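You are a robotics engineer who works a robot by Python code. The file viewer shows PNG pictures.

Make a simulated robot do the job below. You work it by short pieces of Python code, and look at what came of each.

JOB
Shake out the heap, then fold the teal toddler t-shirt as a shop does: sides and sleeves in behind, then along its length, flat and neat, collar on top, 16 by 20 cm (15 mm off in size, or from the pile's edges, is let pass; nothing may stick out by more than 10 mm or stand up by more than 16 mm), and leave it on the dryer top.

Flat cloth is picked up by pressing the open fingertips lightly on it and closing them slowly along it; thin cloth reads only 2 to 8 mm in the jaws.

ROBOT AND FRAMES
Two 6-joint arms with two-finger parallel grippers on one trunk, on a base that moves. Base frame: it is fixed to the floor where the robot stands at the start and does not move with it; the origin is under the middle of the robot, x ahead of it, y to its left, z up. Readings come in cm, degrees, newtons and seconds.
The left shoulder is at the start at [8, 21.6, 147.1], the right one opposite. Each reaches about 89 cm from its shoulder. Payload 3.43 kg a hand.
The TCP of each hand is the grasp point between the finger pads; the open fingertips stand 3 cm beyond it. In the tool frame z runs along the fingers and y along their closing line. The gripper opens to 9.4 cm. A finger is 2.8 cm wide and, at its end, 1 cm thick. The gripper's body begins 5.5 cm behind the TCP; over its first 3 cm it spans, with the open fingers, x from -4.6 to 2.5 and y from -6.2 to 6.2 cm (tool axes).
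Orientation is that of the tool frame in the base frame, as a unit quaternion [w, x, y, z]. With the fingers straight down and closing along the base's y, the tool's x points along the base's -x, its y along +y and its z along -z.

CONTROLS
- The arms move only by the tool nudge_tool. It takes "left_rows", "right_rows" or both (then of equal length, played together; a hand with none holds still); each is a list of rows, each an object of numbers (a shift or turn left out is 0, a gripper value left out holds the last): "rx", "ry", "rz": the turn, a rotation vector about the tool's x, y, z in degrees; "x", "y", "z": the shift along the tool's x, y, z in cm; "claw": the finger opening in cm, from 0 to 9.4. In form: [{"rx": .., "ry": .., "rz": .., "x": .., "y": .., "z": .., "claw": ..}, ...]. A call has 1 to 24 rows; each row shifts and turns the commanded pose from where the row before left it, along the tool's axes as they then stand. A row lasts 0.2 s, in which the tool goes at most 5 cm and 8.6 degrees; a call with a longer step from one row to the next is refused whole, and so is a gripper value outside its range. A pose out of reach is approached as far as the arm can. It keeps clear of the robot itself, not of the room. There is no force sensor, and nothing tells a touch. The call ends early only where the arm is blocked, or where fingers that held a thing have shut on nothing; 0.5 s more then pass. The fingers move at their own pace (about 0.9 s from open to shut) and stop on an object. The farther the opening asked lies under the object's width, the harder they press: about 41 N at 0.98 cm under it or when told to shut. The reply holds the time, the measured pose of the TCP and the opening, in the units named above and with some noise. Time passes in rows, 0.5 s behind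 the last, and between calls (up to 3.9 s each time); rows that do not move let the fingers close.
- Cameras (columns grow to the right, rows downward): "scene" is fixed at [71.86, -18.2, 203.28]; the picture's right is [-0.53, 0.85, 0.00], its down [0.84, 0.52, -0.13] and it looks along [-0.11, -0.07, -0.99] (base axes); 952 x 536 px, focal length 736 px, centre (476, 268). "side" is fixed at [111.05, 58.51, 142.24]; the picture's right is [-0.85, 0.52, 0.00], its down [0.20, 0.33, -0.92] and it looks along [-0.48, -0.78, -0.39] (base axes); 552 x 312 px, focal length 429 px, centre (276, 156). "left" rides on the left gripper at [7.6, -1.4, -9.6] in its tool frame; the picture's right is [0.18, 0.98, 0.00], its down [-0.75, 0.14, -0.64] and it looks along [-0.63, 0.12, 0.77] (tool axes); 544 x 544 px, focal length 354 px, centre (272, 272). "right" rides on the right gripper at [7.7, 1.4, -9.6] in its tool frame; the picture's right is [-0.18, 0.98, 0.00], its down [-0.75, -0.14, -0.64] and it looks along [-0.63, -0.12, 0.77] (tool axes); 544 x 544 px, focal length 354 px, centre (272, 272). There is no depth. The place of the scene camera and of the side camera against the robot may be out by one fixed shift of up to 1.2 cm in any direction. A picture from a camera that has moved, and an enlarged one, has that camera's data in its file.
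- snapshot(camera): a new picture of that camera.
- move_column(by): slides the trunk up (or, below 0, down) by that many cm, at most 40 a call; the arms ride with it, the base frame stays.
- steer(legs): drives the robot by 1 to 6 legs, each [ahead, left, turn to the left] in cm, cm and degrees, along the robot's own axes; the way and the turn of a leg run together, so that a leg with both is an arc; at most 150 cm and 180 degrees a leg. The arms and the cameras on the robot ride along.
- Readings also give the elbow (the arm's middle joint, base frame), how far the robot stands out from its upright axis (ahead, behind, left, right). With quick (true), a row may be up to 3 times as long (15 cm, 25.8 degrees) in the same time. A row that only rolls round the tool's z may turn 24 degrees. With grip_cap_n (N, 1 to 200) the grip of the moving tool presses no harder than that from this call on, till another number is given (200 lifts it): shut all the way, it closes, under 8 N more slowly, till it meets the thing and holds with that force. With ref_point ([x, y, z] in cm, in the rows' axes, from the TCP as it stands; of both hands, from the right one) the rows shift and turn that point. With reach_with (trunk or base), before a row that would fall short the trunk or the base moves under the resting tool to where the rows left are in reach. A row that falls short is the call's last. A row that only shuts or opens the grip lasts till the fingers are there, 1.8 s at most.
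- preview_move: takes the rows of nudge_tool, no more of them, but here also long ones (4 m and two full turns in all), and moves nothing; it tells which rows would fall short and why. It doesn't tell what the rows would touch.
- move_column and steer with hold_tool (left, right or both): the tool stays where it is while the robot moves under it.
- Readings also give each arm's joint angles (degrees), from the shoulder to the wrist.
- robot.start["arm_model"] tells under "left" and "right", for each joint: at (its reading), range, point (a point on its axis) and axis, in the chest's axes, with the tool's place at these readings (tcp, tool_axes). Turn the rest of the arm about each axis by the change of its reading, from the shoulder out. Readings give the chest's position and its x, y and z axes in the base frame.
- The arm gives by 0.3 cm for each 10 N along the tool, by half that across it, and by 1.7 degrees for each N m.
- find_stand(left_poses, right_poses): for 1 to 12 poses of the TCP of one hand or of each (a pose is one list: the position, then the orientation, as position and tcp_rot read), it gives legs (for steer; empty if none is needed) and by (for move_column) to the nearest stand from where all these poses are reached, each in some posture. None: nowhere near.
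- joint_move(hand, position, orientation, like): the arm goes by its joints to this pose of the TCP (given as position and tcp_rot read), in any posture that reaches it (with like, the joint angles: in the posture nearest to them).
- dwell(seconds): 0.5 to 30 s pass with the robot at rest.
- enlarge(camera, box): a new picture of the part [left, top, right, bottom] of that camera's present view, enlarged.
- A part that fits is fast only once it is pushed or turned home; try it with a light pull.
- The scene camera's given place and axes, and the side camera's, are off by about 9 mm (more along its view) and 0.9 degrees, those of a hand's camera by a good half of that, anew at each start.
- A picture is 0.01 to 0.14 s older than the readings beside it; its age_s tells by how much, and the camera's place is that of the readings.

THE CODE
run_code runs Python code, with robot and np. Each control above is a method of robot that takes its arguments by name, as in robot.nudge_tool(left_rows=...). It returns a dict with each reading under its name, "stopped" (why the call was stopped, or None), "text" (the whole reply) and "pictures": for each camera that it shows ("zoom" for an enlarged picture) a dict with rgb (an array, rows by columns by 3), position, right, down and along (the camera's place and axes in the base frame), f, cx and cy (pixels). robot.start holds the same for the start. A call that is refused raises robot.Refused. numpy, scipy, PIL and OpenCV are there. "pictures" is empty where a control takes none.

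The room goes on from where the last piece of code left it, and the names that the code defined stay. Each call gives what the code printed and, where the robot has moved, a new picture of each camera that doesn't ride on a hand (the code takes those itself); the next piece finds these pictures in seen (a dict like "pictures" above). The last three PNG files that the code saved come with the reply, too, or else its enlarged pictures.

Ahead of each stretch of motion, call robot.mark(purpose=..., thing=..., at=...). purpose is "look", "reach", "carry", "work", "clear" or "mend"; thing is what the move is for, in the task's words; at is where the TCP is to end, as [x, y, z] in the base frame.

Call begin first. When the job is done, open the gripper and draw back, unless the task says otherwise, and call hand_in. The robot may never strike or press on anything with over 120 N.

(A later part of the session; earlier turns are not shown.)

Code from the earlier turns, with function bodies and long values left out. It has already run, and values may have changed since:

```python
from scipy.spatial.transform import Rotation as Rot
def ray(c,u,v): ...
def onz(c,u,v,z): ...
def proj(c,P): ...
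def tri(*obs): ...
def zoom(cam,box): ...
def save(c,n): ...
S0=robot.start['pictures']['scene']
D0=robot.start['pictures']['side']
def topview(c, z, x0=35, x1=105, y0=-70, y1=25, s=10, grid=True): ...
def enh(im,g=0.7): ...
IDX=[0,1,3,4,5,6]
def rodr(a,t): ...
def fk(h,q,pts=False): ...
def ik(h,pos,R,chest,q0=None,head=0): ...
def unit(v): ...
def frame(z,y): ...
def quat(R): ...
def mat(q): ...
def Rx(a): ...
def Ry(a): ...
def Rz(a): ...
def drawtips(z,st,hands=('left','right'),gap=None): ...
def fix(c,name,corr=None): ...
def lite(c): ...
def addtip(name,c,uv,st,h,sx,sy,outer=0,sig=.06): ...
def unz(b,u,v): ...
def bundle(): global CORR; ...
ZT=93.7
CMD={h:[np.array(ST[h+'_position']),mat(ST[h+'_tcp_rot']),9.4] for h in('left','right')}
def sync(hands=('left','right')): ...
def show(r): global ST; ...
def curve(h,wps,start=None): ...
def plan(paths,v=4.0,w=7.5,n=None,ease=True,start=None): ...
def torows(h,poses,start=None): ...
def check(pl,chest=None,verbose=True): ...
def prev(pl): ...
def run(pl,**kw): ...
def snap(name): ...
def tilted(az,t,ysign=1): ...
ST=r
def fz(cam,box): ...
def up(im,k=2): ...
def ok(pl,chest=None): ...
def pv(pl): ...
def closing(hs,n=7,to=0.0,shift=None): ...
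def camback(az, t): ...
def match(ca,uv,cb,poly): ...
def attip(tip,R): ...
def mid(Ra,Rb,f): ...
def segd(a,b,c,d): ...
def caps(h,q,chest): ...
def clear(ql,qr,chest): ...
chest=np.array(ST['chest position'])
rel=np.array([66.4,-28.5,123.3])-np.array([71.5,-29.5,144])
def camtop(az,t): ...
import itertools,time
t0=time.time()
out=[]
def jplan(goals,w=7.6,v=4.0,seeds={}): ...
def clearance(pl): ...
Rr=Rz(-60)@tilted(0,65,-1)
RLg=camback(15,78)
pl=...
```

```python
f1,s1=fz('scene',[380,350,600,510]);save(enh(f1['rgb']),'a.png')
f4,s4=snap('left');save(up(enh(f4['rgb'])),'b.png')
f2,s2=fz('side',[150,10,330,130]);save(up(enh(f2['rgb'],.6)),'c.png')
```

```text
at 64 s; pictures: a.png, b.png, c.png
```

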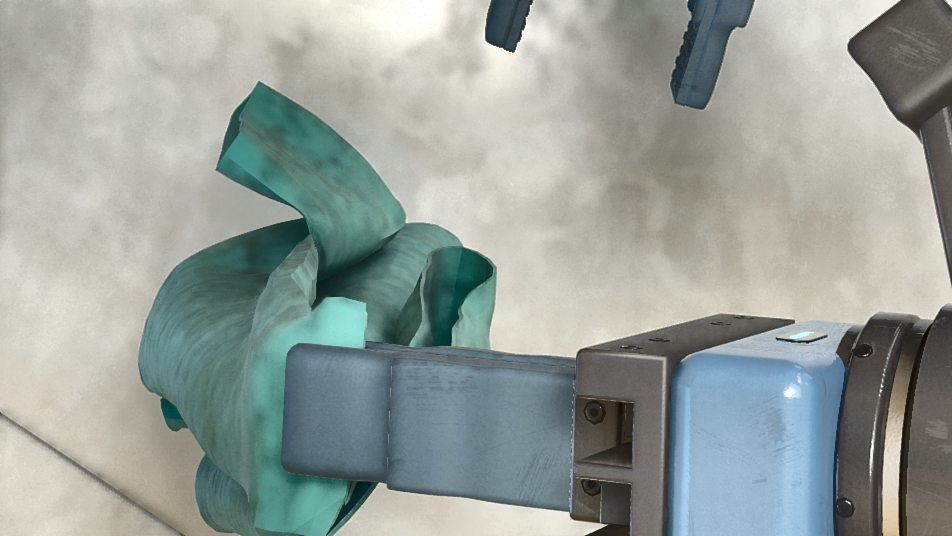

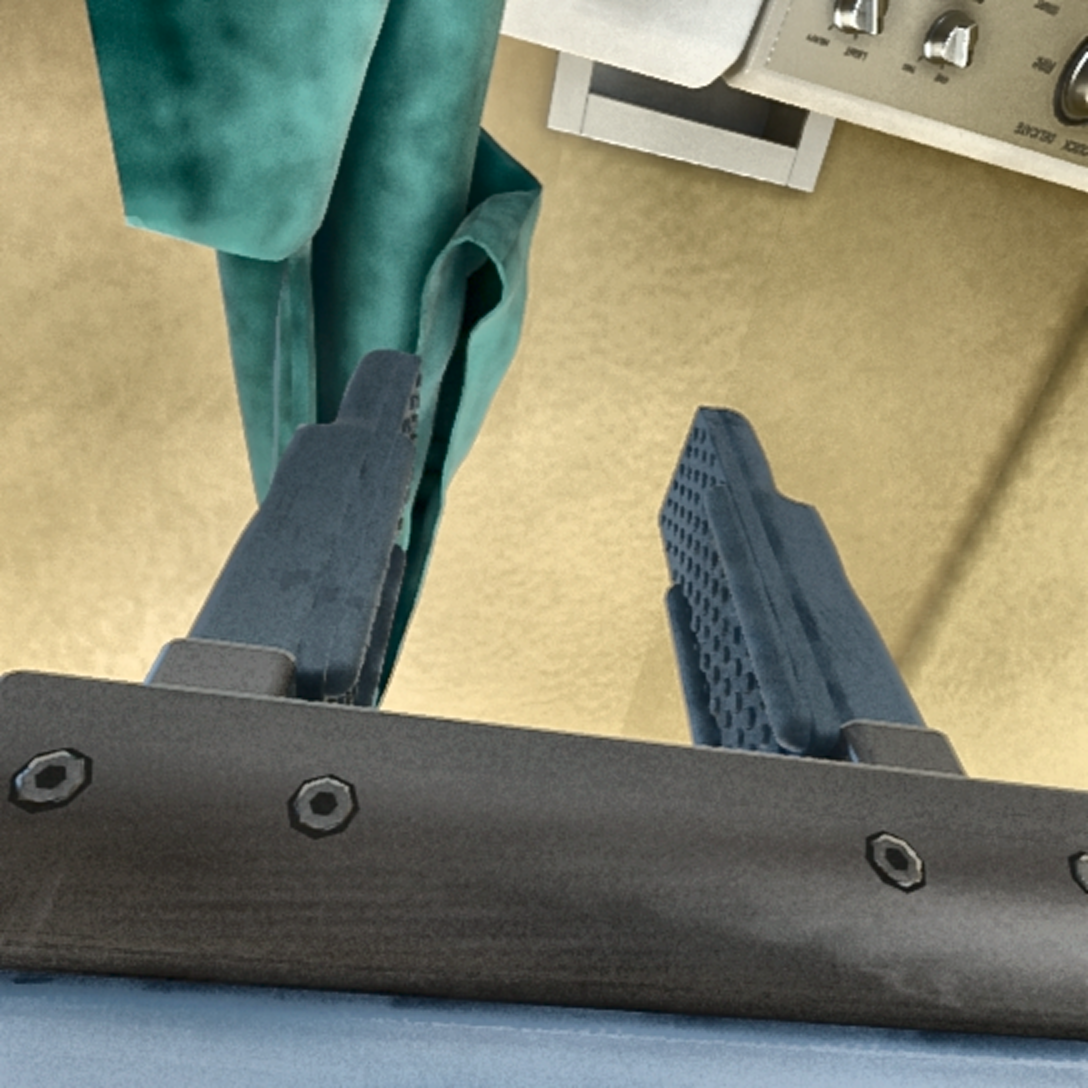

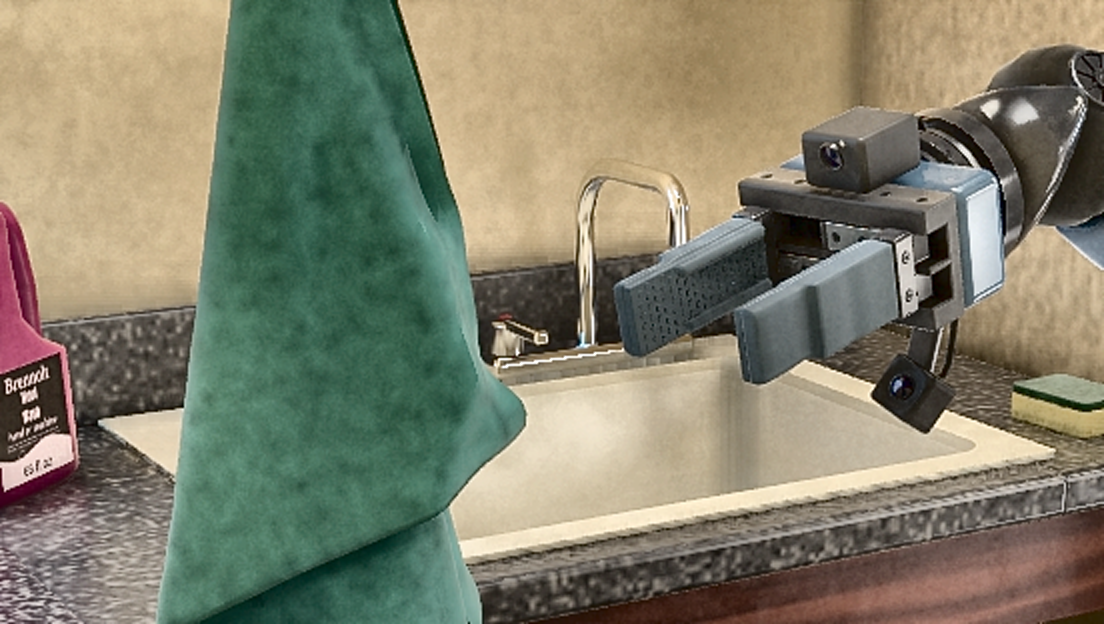

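```python
f1,s1=fz('scene',[440,395,520,465]);save(enh(f1['rgb']),'a.png')
f4,s4=fz('left',[170,70,330,230]);save(up(enh(f4['rgb'])),'b.png')
f2,s2=fz('side',[180,45,272,110]);save(up(enh(f2['rgb'],.6)),'c.png')
```

```text
at 64 s; pictures: a.png, b.png, c.png
```

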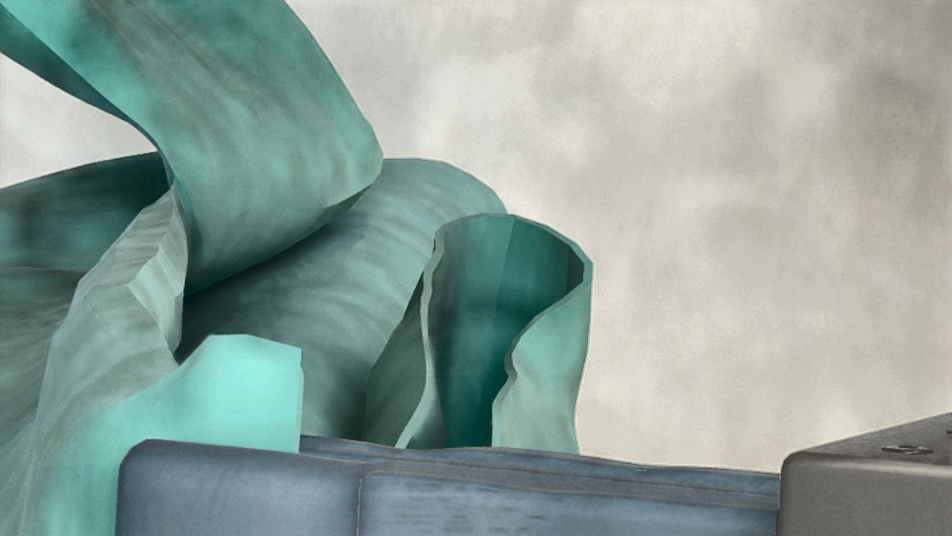

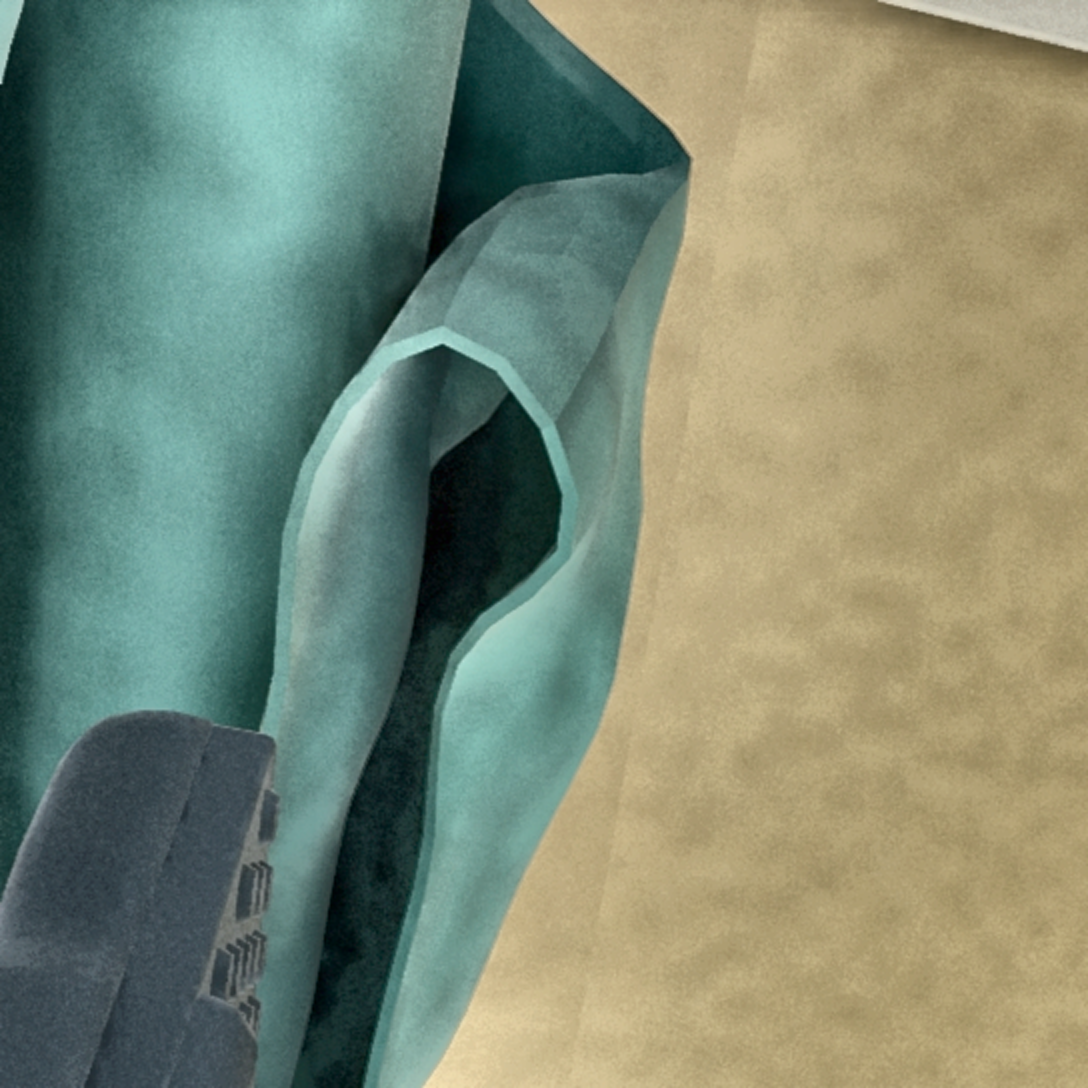

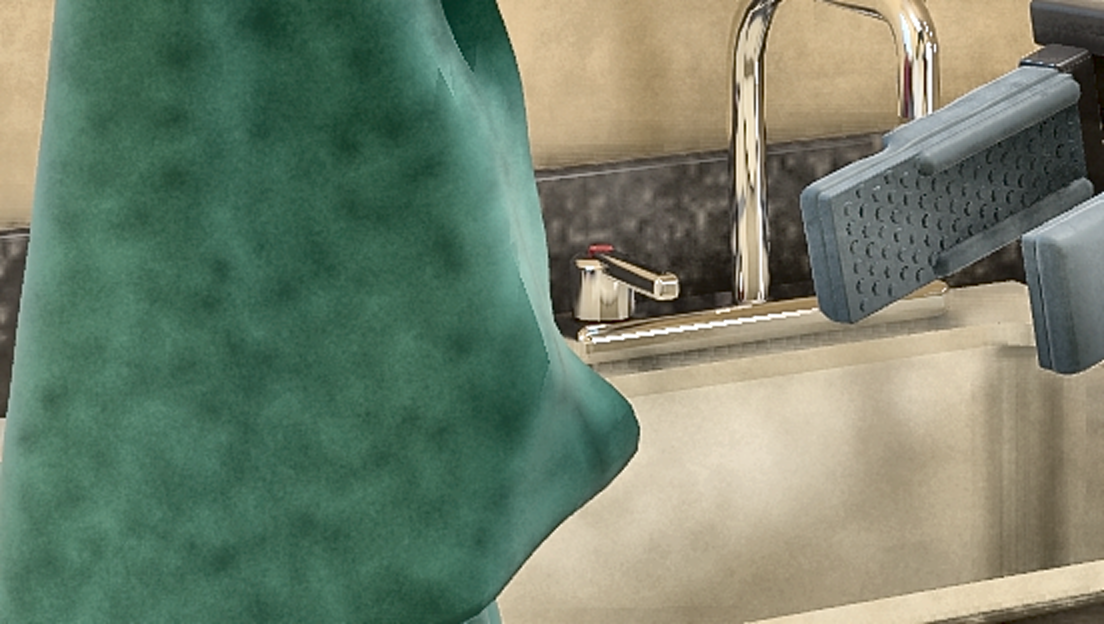

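```python
print('corner',tri((f1,515,215),(f4,443/2,335/2)))
print('b',tri((f1,590,265),(f4,568/2,500/2),(f2,637/2,420/2)))
print('b2',tri((f1,510,352),(f4,452/2,665/2)))
for uv in [(305,480),(285,600),(270,720)]: print('front',match(f4,np.array(uv)/2,f1,[(480,215),(440,235),(428,290),(432,350),(437,385)]))
for uv in [(435,750),(415,880),(380,1050)]: print('back',match(f4,np.array(uv)/2,f1,[(510,352),(508,385),(493,410),(492,445)]))
print('seam',tri((f4,690/2,160/2),(f2,490/2,605/2)))
```

```text
corner (array([ 76.03, -12.49, 119.92]), [0.02, 0.02])
b (array([ 76.02, -11.3 , 120.88]), [0.04, 0.09, 0.08])
b2 (array([ 77.48, -11.71, 122.69]), [0.01, 0.01])
front (array([ 76.74, -13.29, 121.22]), 0.01)
front (array([ 76.7 , -13.35, 122.16]), 0.01)
front (array([ 76.63, -13.39, 123.13]), 0.0)
back (array([ 77.42, -11.77, 123.43]), 0.01)
back (array([ 77.35, -11.82, 124.61]), 0.0)
back (array([ 77.21, -11.96, 126.21]), 0.0)
seam (array([ 80.15,  -9.48, 118.38]), [0.12, 0.12])
at 64 s; pictures: none, as the robot has not moved
```

```python
RLg=camback(20,75);tipA=np.array([76.7,-12.4,121.7])+2.3*RLg[:,2];gA=attip(tipA,RLg)
pl=plan({'left':[(gA-4.5*RLg[:,2],RLg,5.1),(gA,RLg,5.1)]},v=2.2,w=6)
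robot.mark(purpose='reach',thing='true second hem corner of the t-shirt',at=list(gA))
if ok(pl) and pv(pl):
    r=run(pl)
    f1,s1=fz('scene',[420,370,550,480]);f3,s3=fz('left',[160,110,390,340])
    save(enh(f1['rgb']),'a.png');save(up(enh(f3['rgb'])),'b.png')
```

```text
left 6 rows; short: [] q end [-27.  13. 104. -53. -62.  48.] max dq 4
every row is in reach
t 65.3 stopped None chest [12.55, -22.06, 150.69]
  left [ 76.15 -12.58 121.96] gap 5.11 err [0.09 0.05 0.08] [-0.2 -0.3  0.2] q [-27.1, 12.6, 0.0, 104.3, -53.5, -62.0, 48.1]
  right [ 78.57 -12.67 143.76] gap 0.27 err [-0.07 -0.02 -0.01] [-0.  -0.1  0. ] q [-44.0, 78.0, 0.0, 28.8, -68.9, -109.3, -9.9]
at 66 s; pictures: scene, side, a.png, b.png
```

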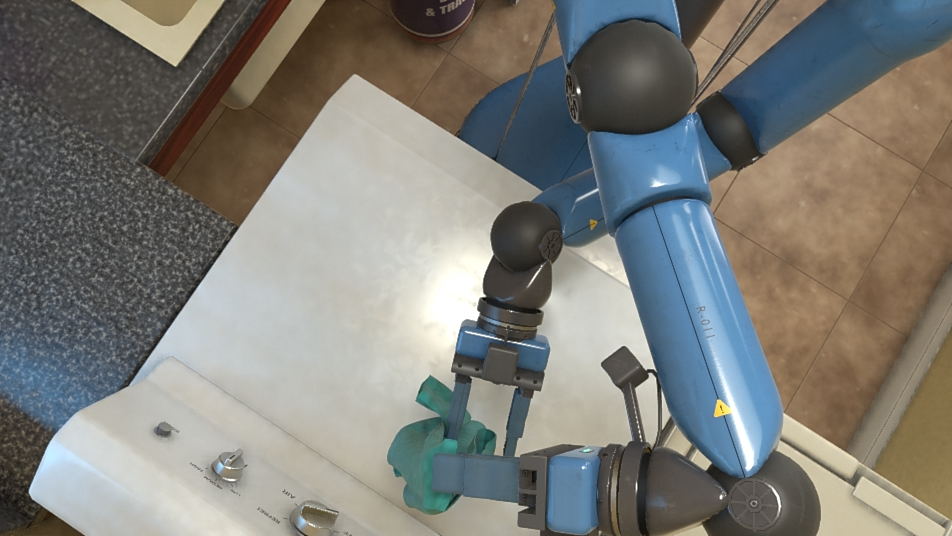

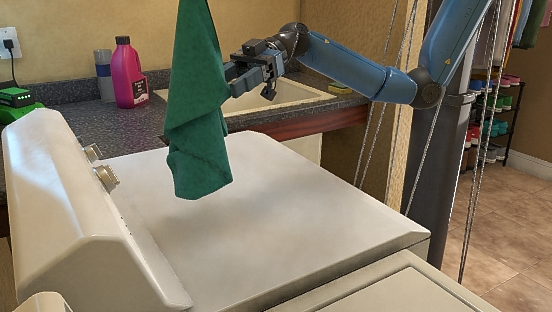

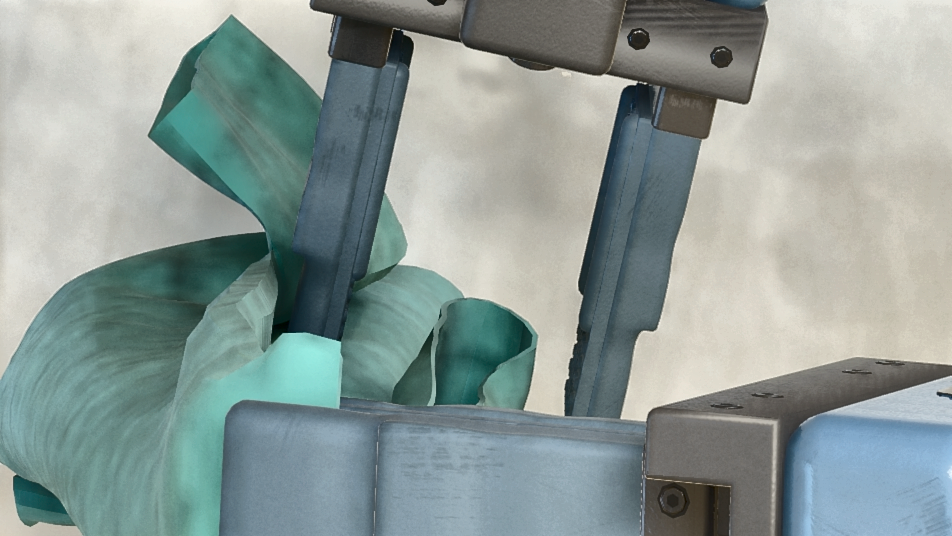

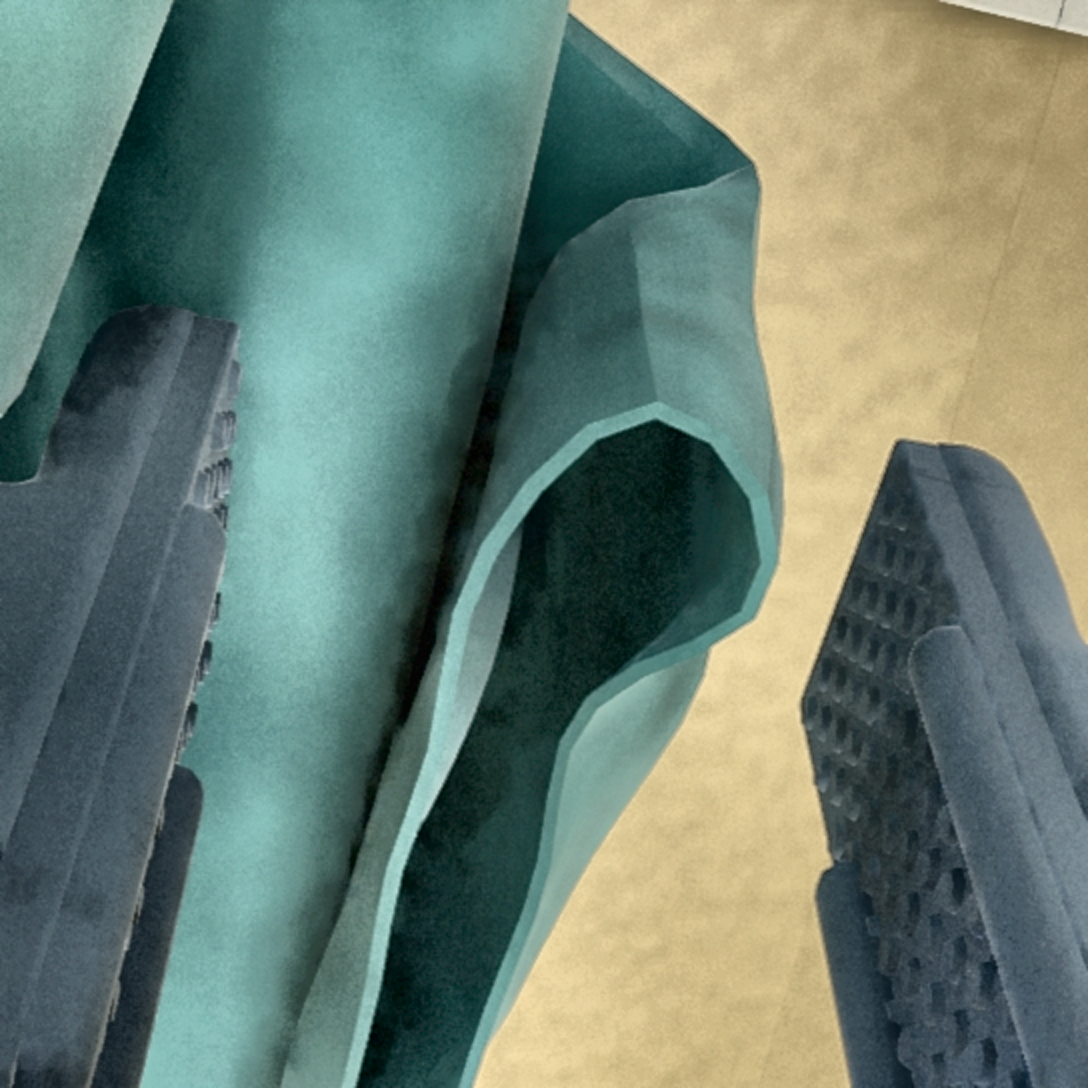

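```python
R=CMD['left'][1]
r=run(closing(['left'],6,shift={'left':-0.35*R[:,2]+0.8*R[:,1]}))
f1,s1=fz('scene',[420,370,550,480]);f3,s3=fz('left',[160,110,390,340])
save(enh(f1['rgb']),'a.png');save(up(enh(f3['rgb'])),'b.png')
```

```text
t 68.4 stopped None chest [12.57, -22.05, 150.69]
  left [ 75.53 -11.98 122.04] gap 0.27 err [0.06 0.02 0.07] [-0.3 -0.1  0.1] q [-26.7, 11.5, 0.0, 106.1, -52.7, -62.2, 47.1]
  right [ 78.59 -12.66 143.76] gap 0.27 err [-0.05 -0.01 -0.01] [-0.  -0.1  0. ] q [-44.0, 78.0, 0.0, 28.8, -68.9, -109.3, -9.9]
at 69 s; pictures: scene, side, a.png, b.png
```

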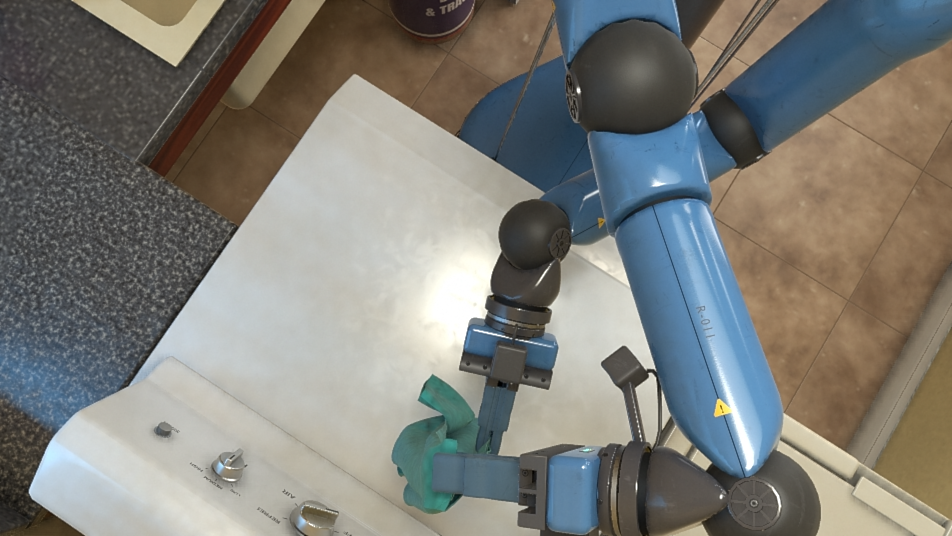

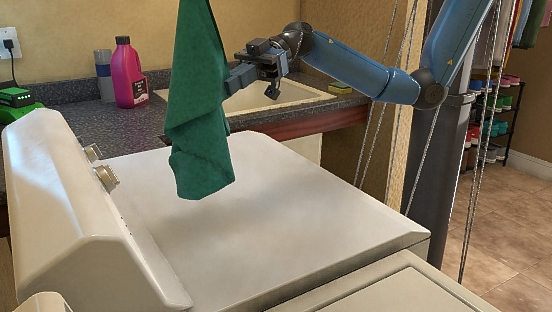

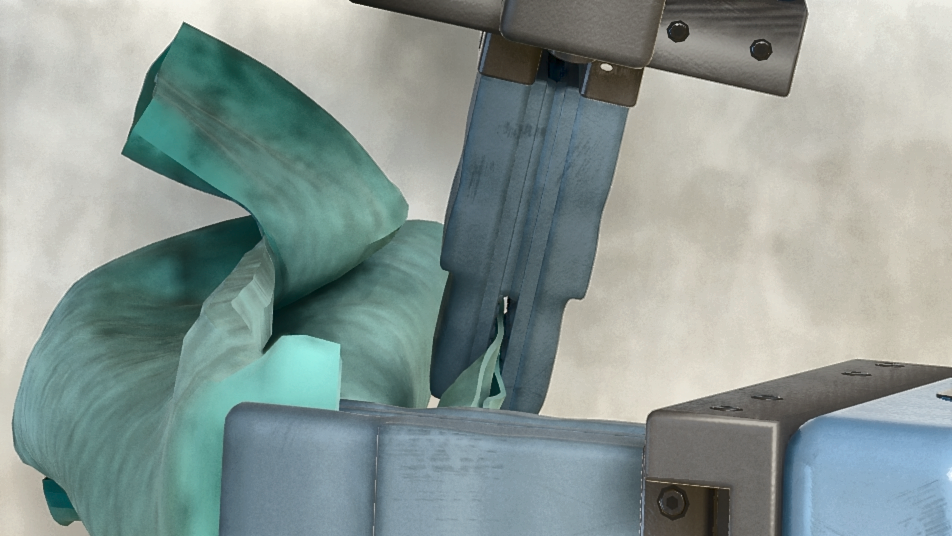

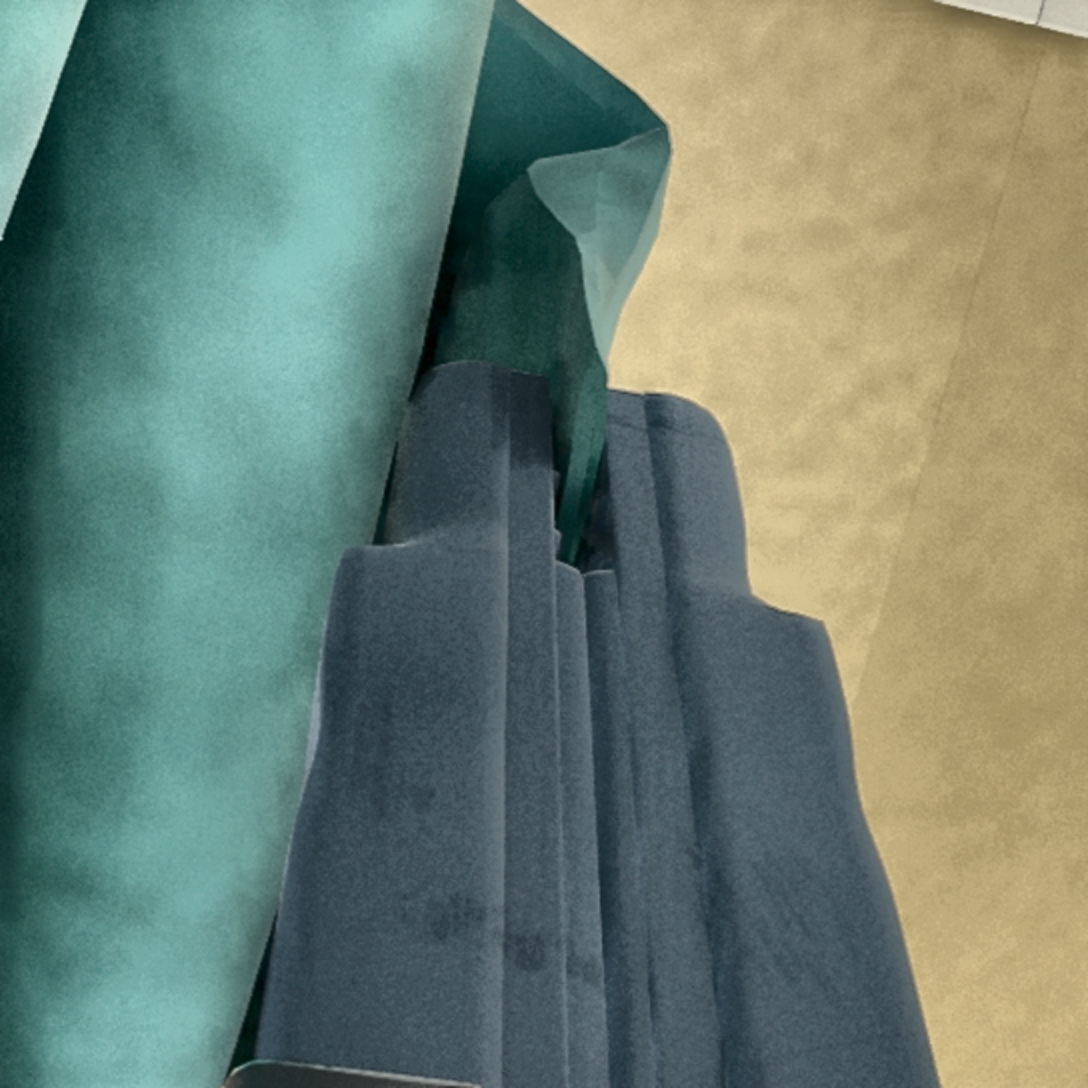

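```python
RHr=tilted(0,60,-1);RHl=tilted(0,60,1)
def tipof(h): return CMD[h][0]+3*CMD[h][1][:,2]
tl0,tr0=tipof('left'),tipof('right');Rl0,Rr0=CMD['left'][1],CMD['right'][1]
wl=[];wr=[]
for f in (.25,.5,.75,1):
    cen=(tl0+tr0)/2*(1-f)+np.array([78,-22.5,139])*f
    d0=(tr0-tl0)/np.linalg.norm(tr0-tl0);d=unit(d0*(1-f)+np.array([0,-1,0])*f)
    D=21.5 if f==1 else 21
    Rl=mid(Rl0,RHl,f);Rr=Rz(-60*(1-f))@tilted(0,65-5*f+6*np.sin(np.pi*f),-1)
    wl.append((attip(cen-d*D/2,Rl),Rl,0));wr.append((attip(cen+d*D/2,Rr),Rr,0))
pl=plan({'left':wl,'right':wr},v=2.5,w=6.5)
print(clearance(pl))
robot.mark(purpose='work',thing='shake out the t-shirt',at=list(wl[-1][0]))
if min(clearance(pl))>2 and ok(pl) and pv(pl):
    r=run(pl)
    f1,s1=fz('scene',[220,240,560,480]);save(enh(f1['rgb']),'a.png')
    c,c0=snap('right');c2,c20=snap('left');save(np.hstack([enh(c['rgb']),enh(c2['rgb'])]),'b.png')
```

```text
[7.8, 4.2, 2.0, 0.3, -0.9, -1.7, -1.8, -1.3, -0.4, 0.8, 2.2, 3.8, 5.6, 7.3, 8.9, 10.4, 11.1]
at 69 s; pictures: none, as the robot has not moved
```

```python
wl=[];wr=[]
for f,g in ((.35,.12),(.7,.35),(.95,.68),(1,1)):
    tr=tr0*(1-f)+np.array([78,-33.25,139])*f
    d0=(tr0-tl0)/np.linalg.norm(tr0-tl0);d=unit(d0*(1-g)+np.array([0,-1,0])*g)
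    Rl=mid(Rl0,RHl,g);Rr=Rz(-60*(1-f))@tilted(0,65-5*f+4*np.sin(np.pi*f),-1)
    wl.append((attip(tr-d*21.5,Rl),Rl,0));wr.append((attip(tr,Rr),Rr,0))
pl=plan({'left':wl,'right':wr},v=2.8,w=7)
cl=clearance(pl);print(cl)
if min(cl)>2 and ok(pl) and pv(pl):
    r=run(pl)
    f1,s1=fz('scene',[220,240,560,480]);save(enh(f1['rgb']),'a.png')
    c,c0=snap('right');c2,c20=snap('left');save(np.hstack([enh(c['rgb']),enh(c2['rgb'])]),'b.png')
```

```text
[6.4, 2.0, -0.2, -0.5, -0.6, -0.1, 0.9, 2.0, 3.7, 5.6, 7.6, 9.0, 9.6, 10.2, 10.7, 11.0, 11.1]
at 69 s; pictures: none, as the robot has not moved
```

```python
wl=[];wr=[]
for f,fy,g,az in ((.25,.08,.08,-22),(.6,.3,.3,-25),(.9,.65,.62,-14),(1,1,1,0)):
    tr=tr0*(1-f)+np.array([80,-33.25,139.5])*f+[2.5*np.sin(np.pi*f),0,0]
    d0=(tr0-tl0)/np.linalg.norm(tr0-tl0);d=unit(d0*(1-g)+np.array([0,-1,0])*g)
    Rl=Rz(az)@mid(Rl0,RHl,g);Rr=Rz(-60*(1-fy))@tilted(0,65-5*fy+3*np.sin(np.pi*f),-1)
    wl.append((attip(tr-d*21.5,Rl),Rl,0));wr.append((attip(tr,Rr),Rr,0))
pl=plan({'left':wl,'right':wr},v=2.8,w=7.5)
cl=clearance(pl);print(cl)
if min(cl)>2 and ok(pl) and pv(pl):
    r=run(pl)
    f1,s1=fz('scene',[220,240,560,480]);save(enh(f1['rgb']),'a.png')
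    c,c0=snap('right');c2,c20=snap('left');save(np.hstack([enh(c['rgb']),enh(c2['rgb'])]),'b.png')
```

```text
[10.1, 8.5, 7.1, 6.1, 4.9, 4.3, 4.6, 4.8, 5.5, 6.7, 7.9, 8.6, 9.4, 10.1, 10.8, 11.1]
left 16 rows; short: [] q end [-16.  36. 120. -14. -97. -84.] max dq 13
right 16 rows; short: [] q end [-15.  36. 120. -13. -97. -84.] max dq 11
every row is in reach
t 72.5 stopped None chest [12.56, -22.06, 150.69]
  left [ 77.38 -11.71 141.06] gap 0.23 err [-0.02  0.04  0.06] [-0.1  0.   0. ] q [-16.0, 36.5, 0.0, 119.9, -13.9, -97.2, -83.5]
  right [ 77.29 -33.22 141.02] gap 0.27 err [-0.11  0.03  0.02] [ 0.2 -0.1 -0.1] q [-14.9, 36.0, 0.0, 120.6, -12.9, -97.1, -84.0]
at 74 s; pictures: scene, side, a.png, b.png
```

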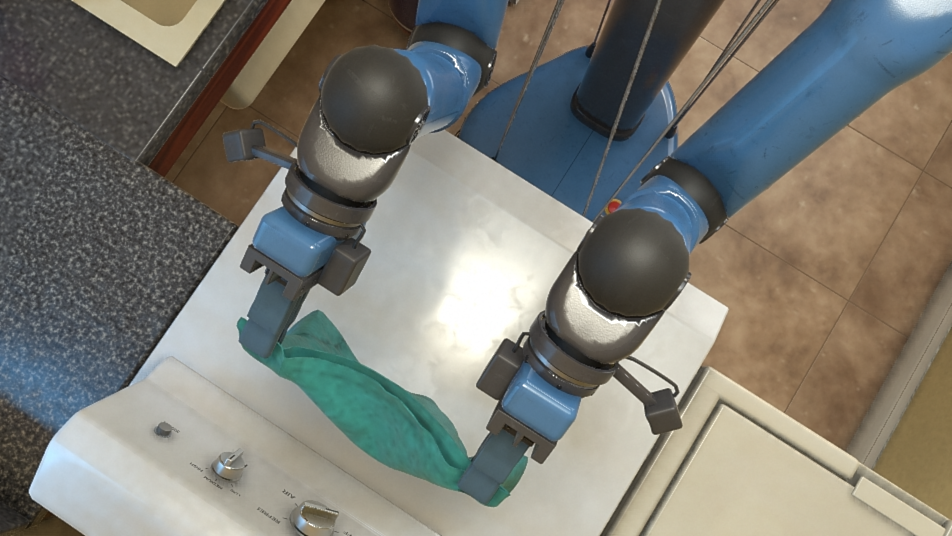

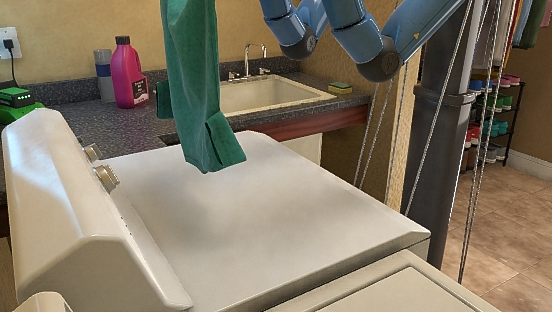

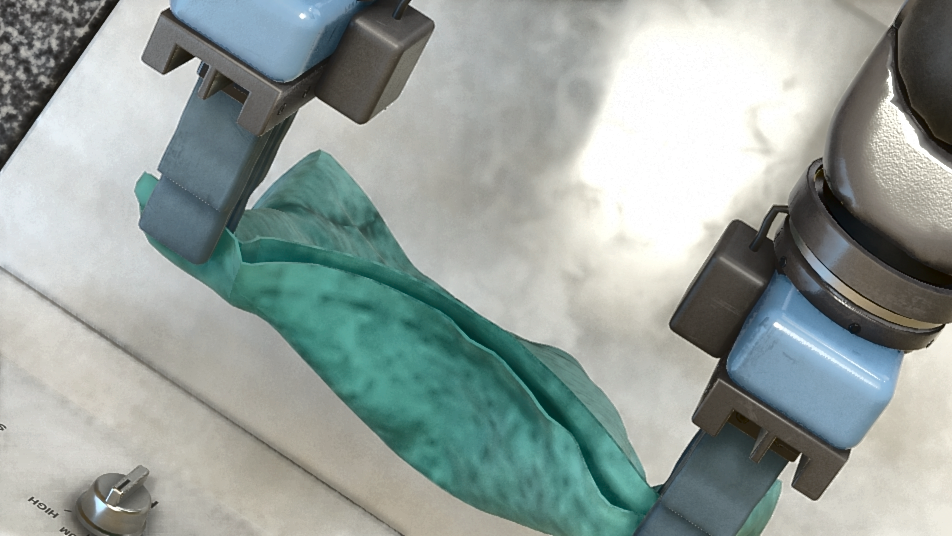

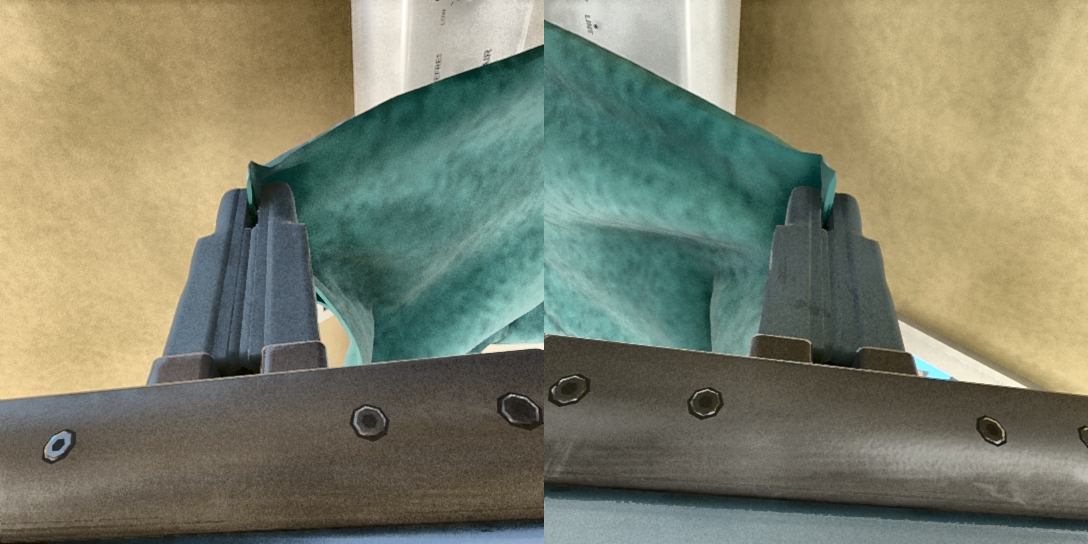

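```python
f1,s1=fz('scene',[230,290,530,510]);save(enh(f1['rgb']),'a.png')
f3,s3=fz('right',[280,240,400,360]);save(up(enh(f3['rgb'])),'b.png')
f2,s2=fz('side',[100,0,330,180]);save(up(enh(f2['rgb'],.6)),'c.png')
```

```text
at 75 s; pictures: a.png, b.png, c.png
```

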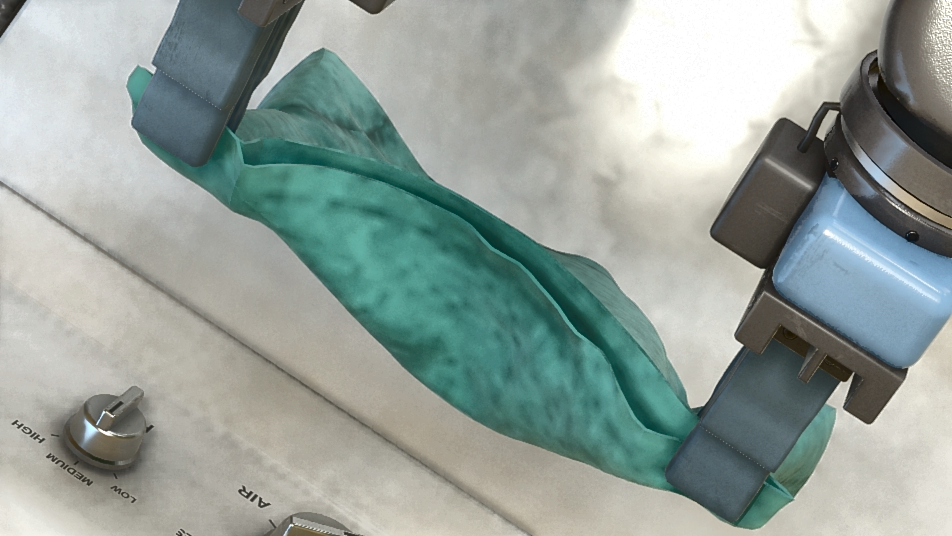

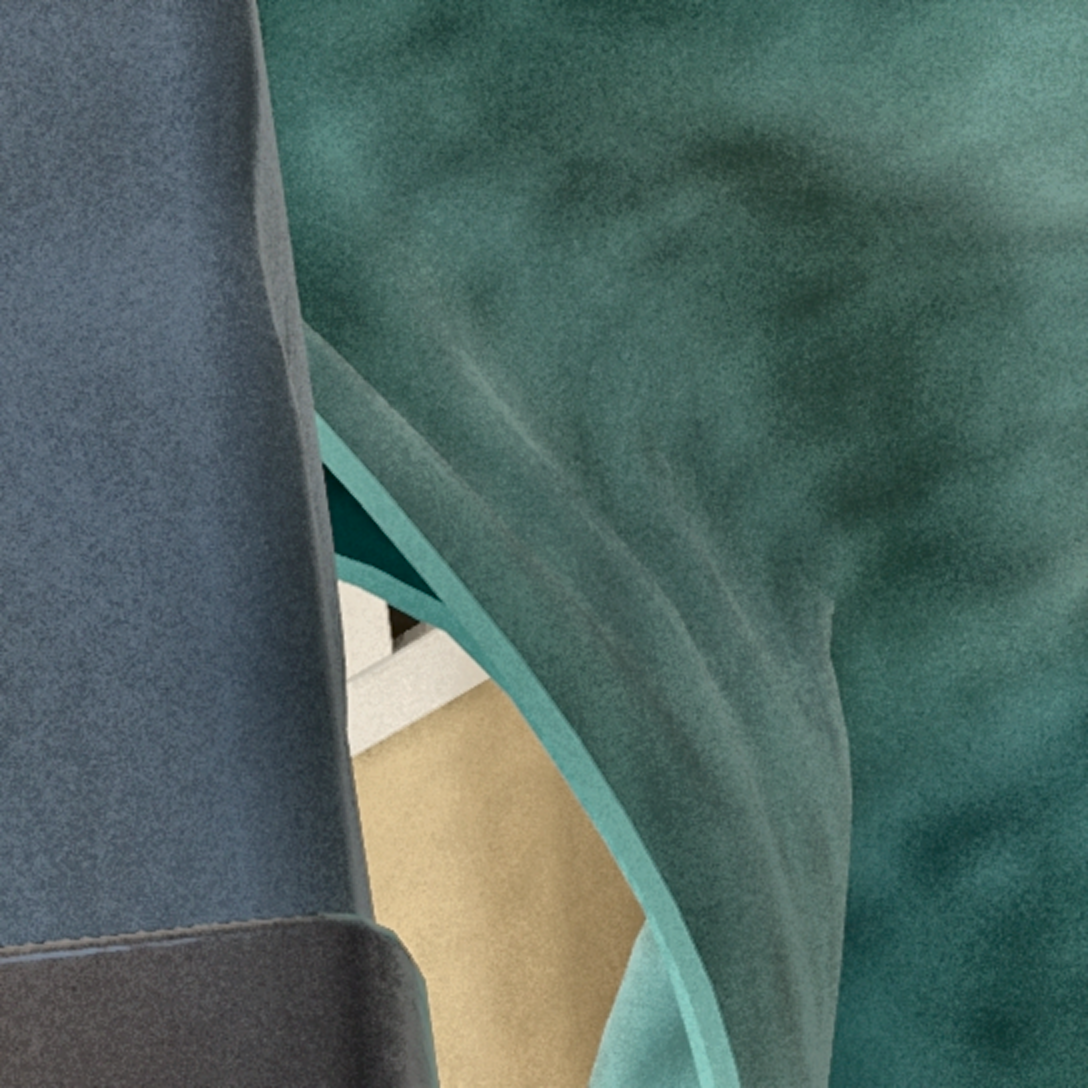

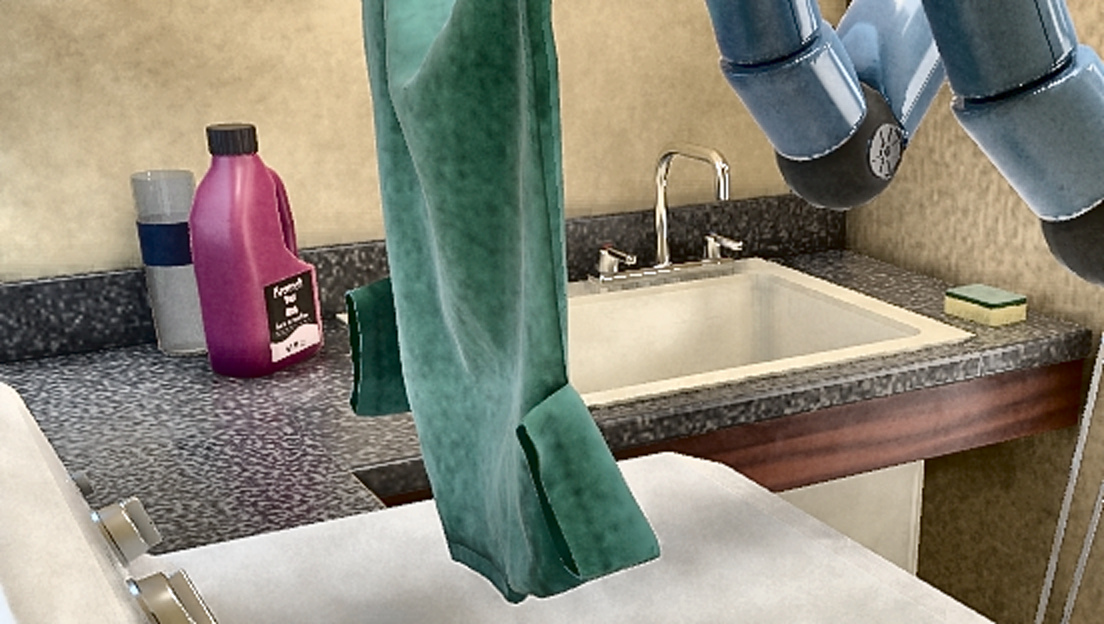

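```python
frs=[(243,140),(330,150),(430,180),(500,228),(570,275),(630,335),(690,410)]
for uv in [(320,430),(440,590),(560,750),(670,920),(720,1080)]: print(match(f3,np.array(uv)/2,f1,frs))
```

```text
(array([ 78.19, -30.17, 138.52]), 0.01)
(array([ 77.77, -29.27, 138.24]), 0.0)
(array([ 77.39, -28.24, 137.9 ]), 0.01)
(array([ 77.06, -27.05, 137.58]), 0.0)
(array([ 76.76, -26.06, 137.55]), 0.02)
at 75 s; pictures: none, as the robot has not moved
```

```python
YC=-22.5
def pair(x,z,t,D=23.0,yc=None):
    yc=YC if yc is None else yc
    Rl=tilted(0,t,1);Rr=tilted(0,t,-1)
    return (attip([x,yc+D/2,z],Rl),Rl,0),(attip([x,yc-D/2,z],Rr),Rr,0)
def pairs(L):
    w=[pair(*a) for a in L];return {'left':[a for a,b in w],'right':[b for a,b in w]}
print(tri((fix(S0,'scene'),318,515),(fix(D0,'side'),112,176)))
sh=pairs([(80,140,60,22.3),(80,141,62,23),(81,149,74),(79,138,56),(81,149,74),(79,138,56),(81,149,74),(80,139,58),(80,139,58)])
robot.mark(purpose='work',thing='shake out the t-shirt',at=list(sh['left'][-1][0]))
if ok(sh):
    r=run(sh,quick=True)
```

```text
(array([ 97.97, -23.31, 103.75]), [0.32, 0.32])
left 9 rows; short: [] q end [-15.  37. 119. -13. -99. -84.] max dq 11
right 9 rows; short: [] q end [-14.  37. 120. -12. -99. -84.] max dq 11
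t 77.1 stopped None chest [12.57, -22.07, 150.69]
  left [ 77.43 -10.98 140.63] gap 0.23 err [-0.03  0.02  0.04] [-0.1 -0.2  0.2] q [-14.9, 36.7, 0.0, 119.6, -12.9, -98.6, -83.8]
  right [ 77.43 -34.03 140.61] gap 0.27 err [-0.03 -0.03  0.02] [-0.  -0.1 -0.1] q [-13.7, 36.6, 0.0, 119.9, -11.9, -99.0, -84.5]
at 77 s; pictures: scene, side
```

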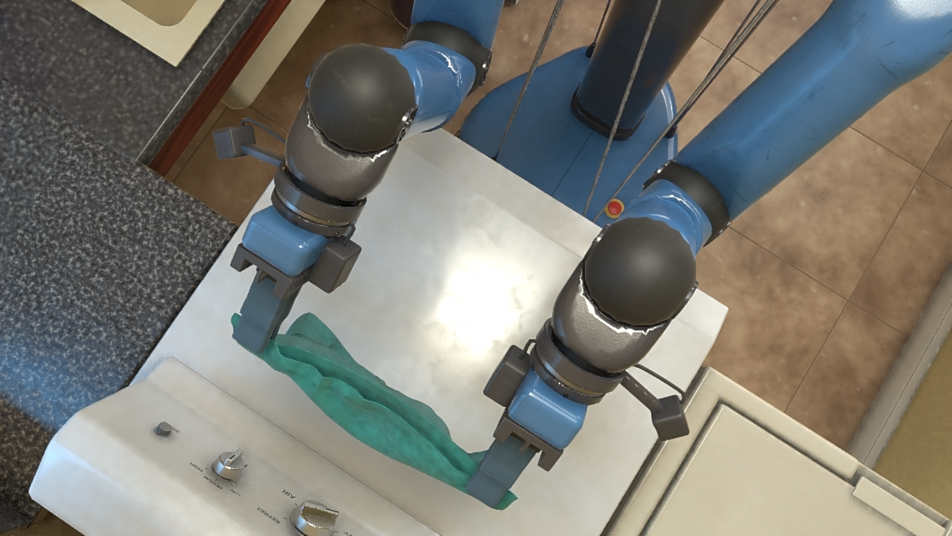

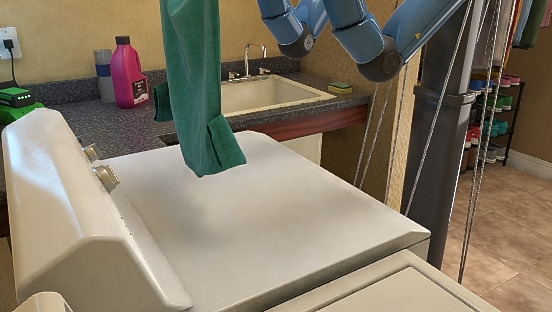

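```python
f1,s1=fz('scene',[210,280,560,520]);save(enh(f1['rgb']),'a.png')
f2,s2=fz('side',[80,0,330,190]);save(up(enh(f2['rgb'],.6)),'b.png')
c,c0=snap('right');c2,c20=snap('left');save(np.hstack([enh(c['rgb']),enh(c2['rgb'])]),'c.png')
```

```text
at 79 s; pictures: a.png, b.png, c.png
```

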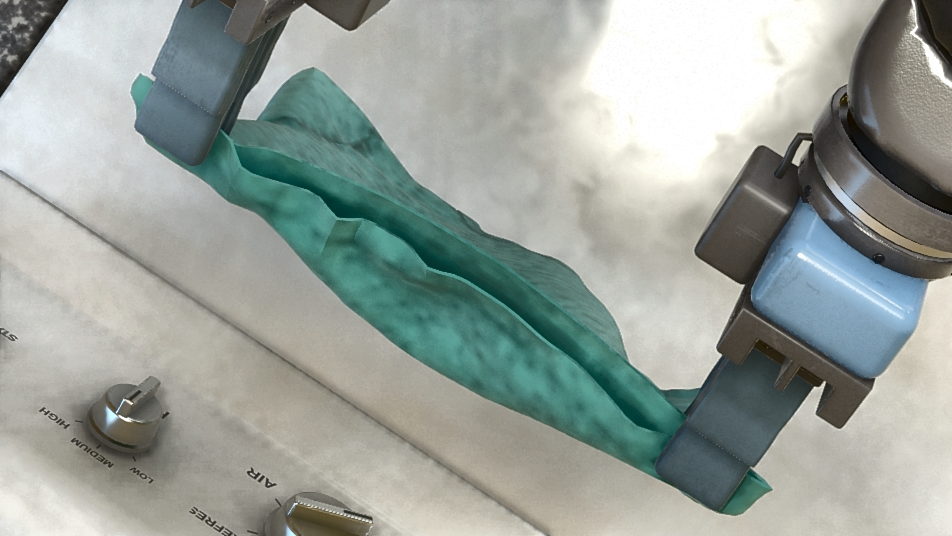

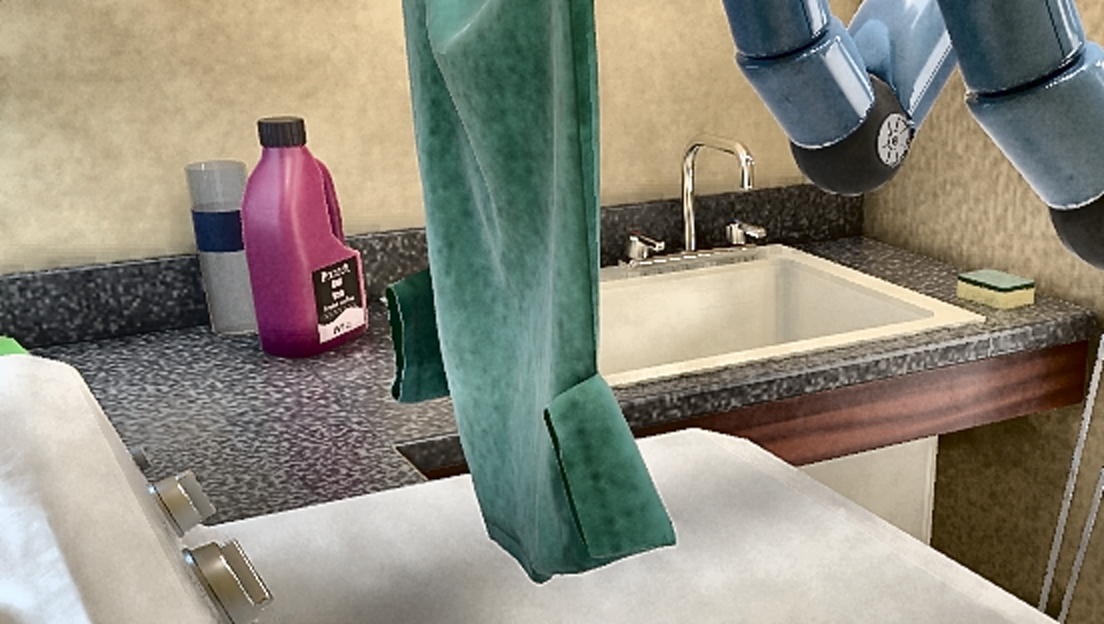

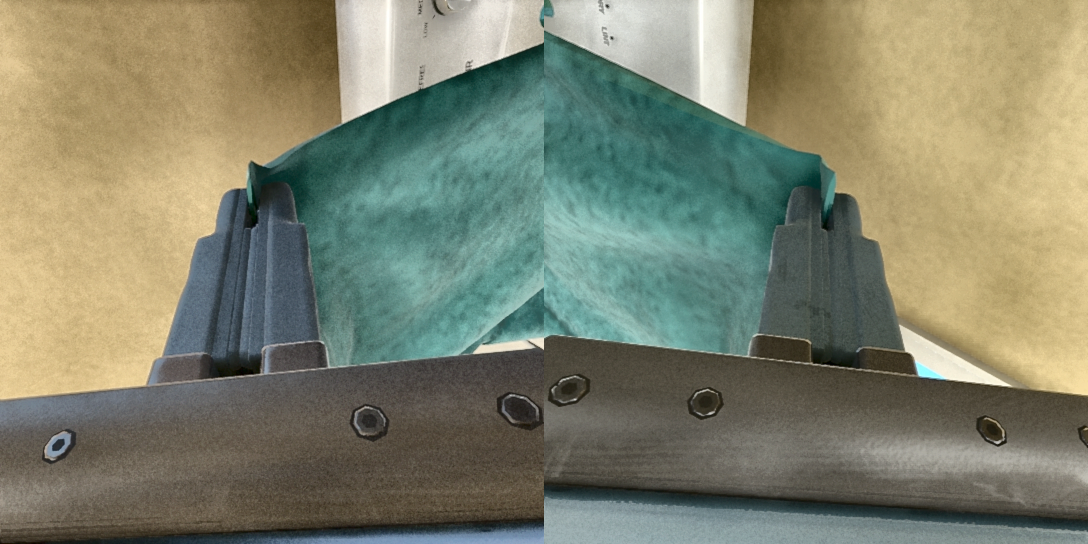

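```python
p,d=ray(f2,540/2,580/2)
for y in (-15,-19,-23): print((p+d*(y-p[1])/d[1]).round(1))
pl1=plan(pairs([(86,137,58,23.3),(91.5,133.8,57,23.5)]),v=1.8)
st1={h:list(pl1[h][-1]) for h in pl1}
pl2=plan(pairs([(90,130.5,56,23.5),(84,126,55,23.5),(72,115.5,53,23.5),(61,104.5,51,23.5),(55.5,98.3,50,23.5),(52.6,95.6,50,23.5)]),v=2.6,start=st1)
pl={h:pl1[h]+pl2[h] for h in pl1}
robot.mark(purpose='carry',thing='lay the t-shirt flat, face down, on the dryer top',at=list(pl['left'][-1][0]))
print(min(clearance(pl)))
if ok(pl) and pv(pl):
    r=run(pl)
    f1,s1=snap('scene');save(topview(f1,ZT+.5,x0=42,x1=100,y0=-52,y1=8,s=16),'a.png')
```

```text
[ 82.4 -15.  103. ]
[ 80.8 -19.  100.9]
[ 79.3 -23.   98.9]
12.7
left 31 rows; short: [] q end [-36. -28. 114. -37. -48. -38.] max dq 6
right 31 rows; short: [] q end [-34. -29. 114. -36. -46. -40.] max dq 6
every row is in reach
t 86.2 stopped None chest [12.51, -22.07, 150.69]
  left [ 50.38 -10.85  97.52] gap 0.23 err [ 0.08 -0.1  -0.01] [-0.4 -0.3  0.2] q [-36.3, -28.2, 0.0, 113.3, -37.9, -47.7, -36.9]
  right [ 50.15 -34.31  97.54] gap 0.27 err [-0.15 -0.06  0.01] [ 0. -0.  0.] q [-33.8, -29.3, 0.0, 114.1, -36.1, -46.1, -39.9]
at 86 s; pictures: scene, side, a.png
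```

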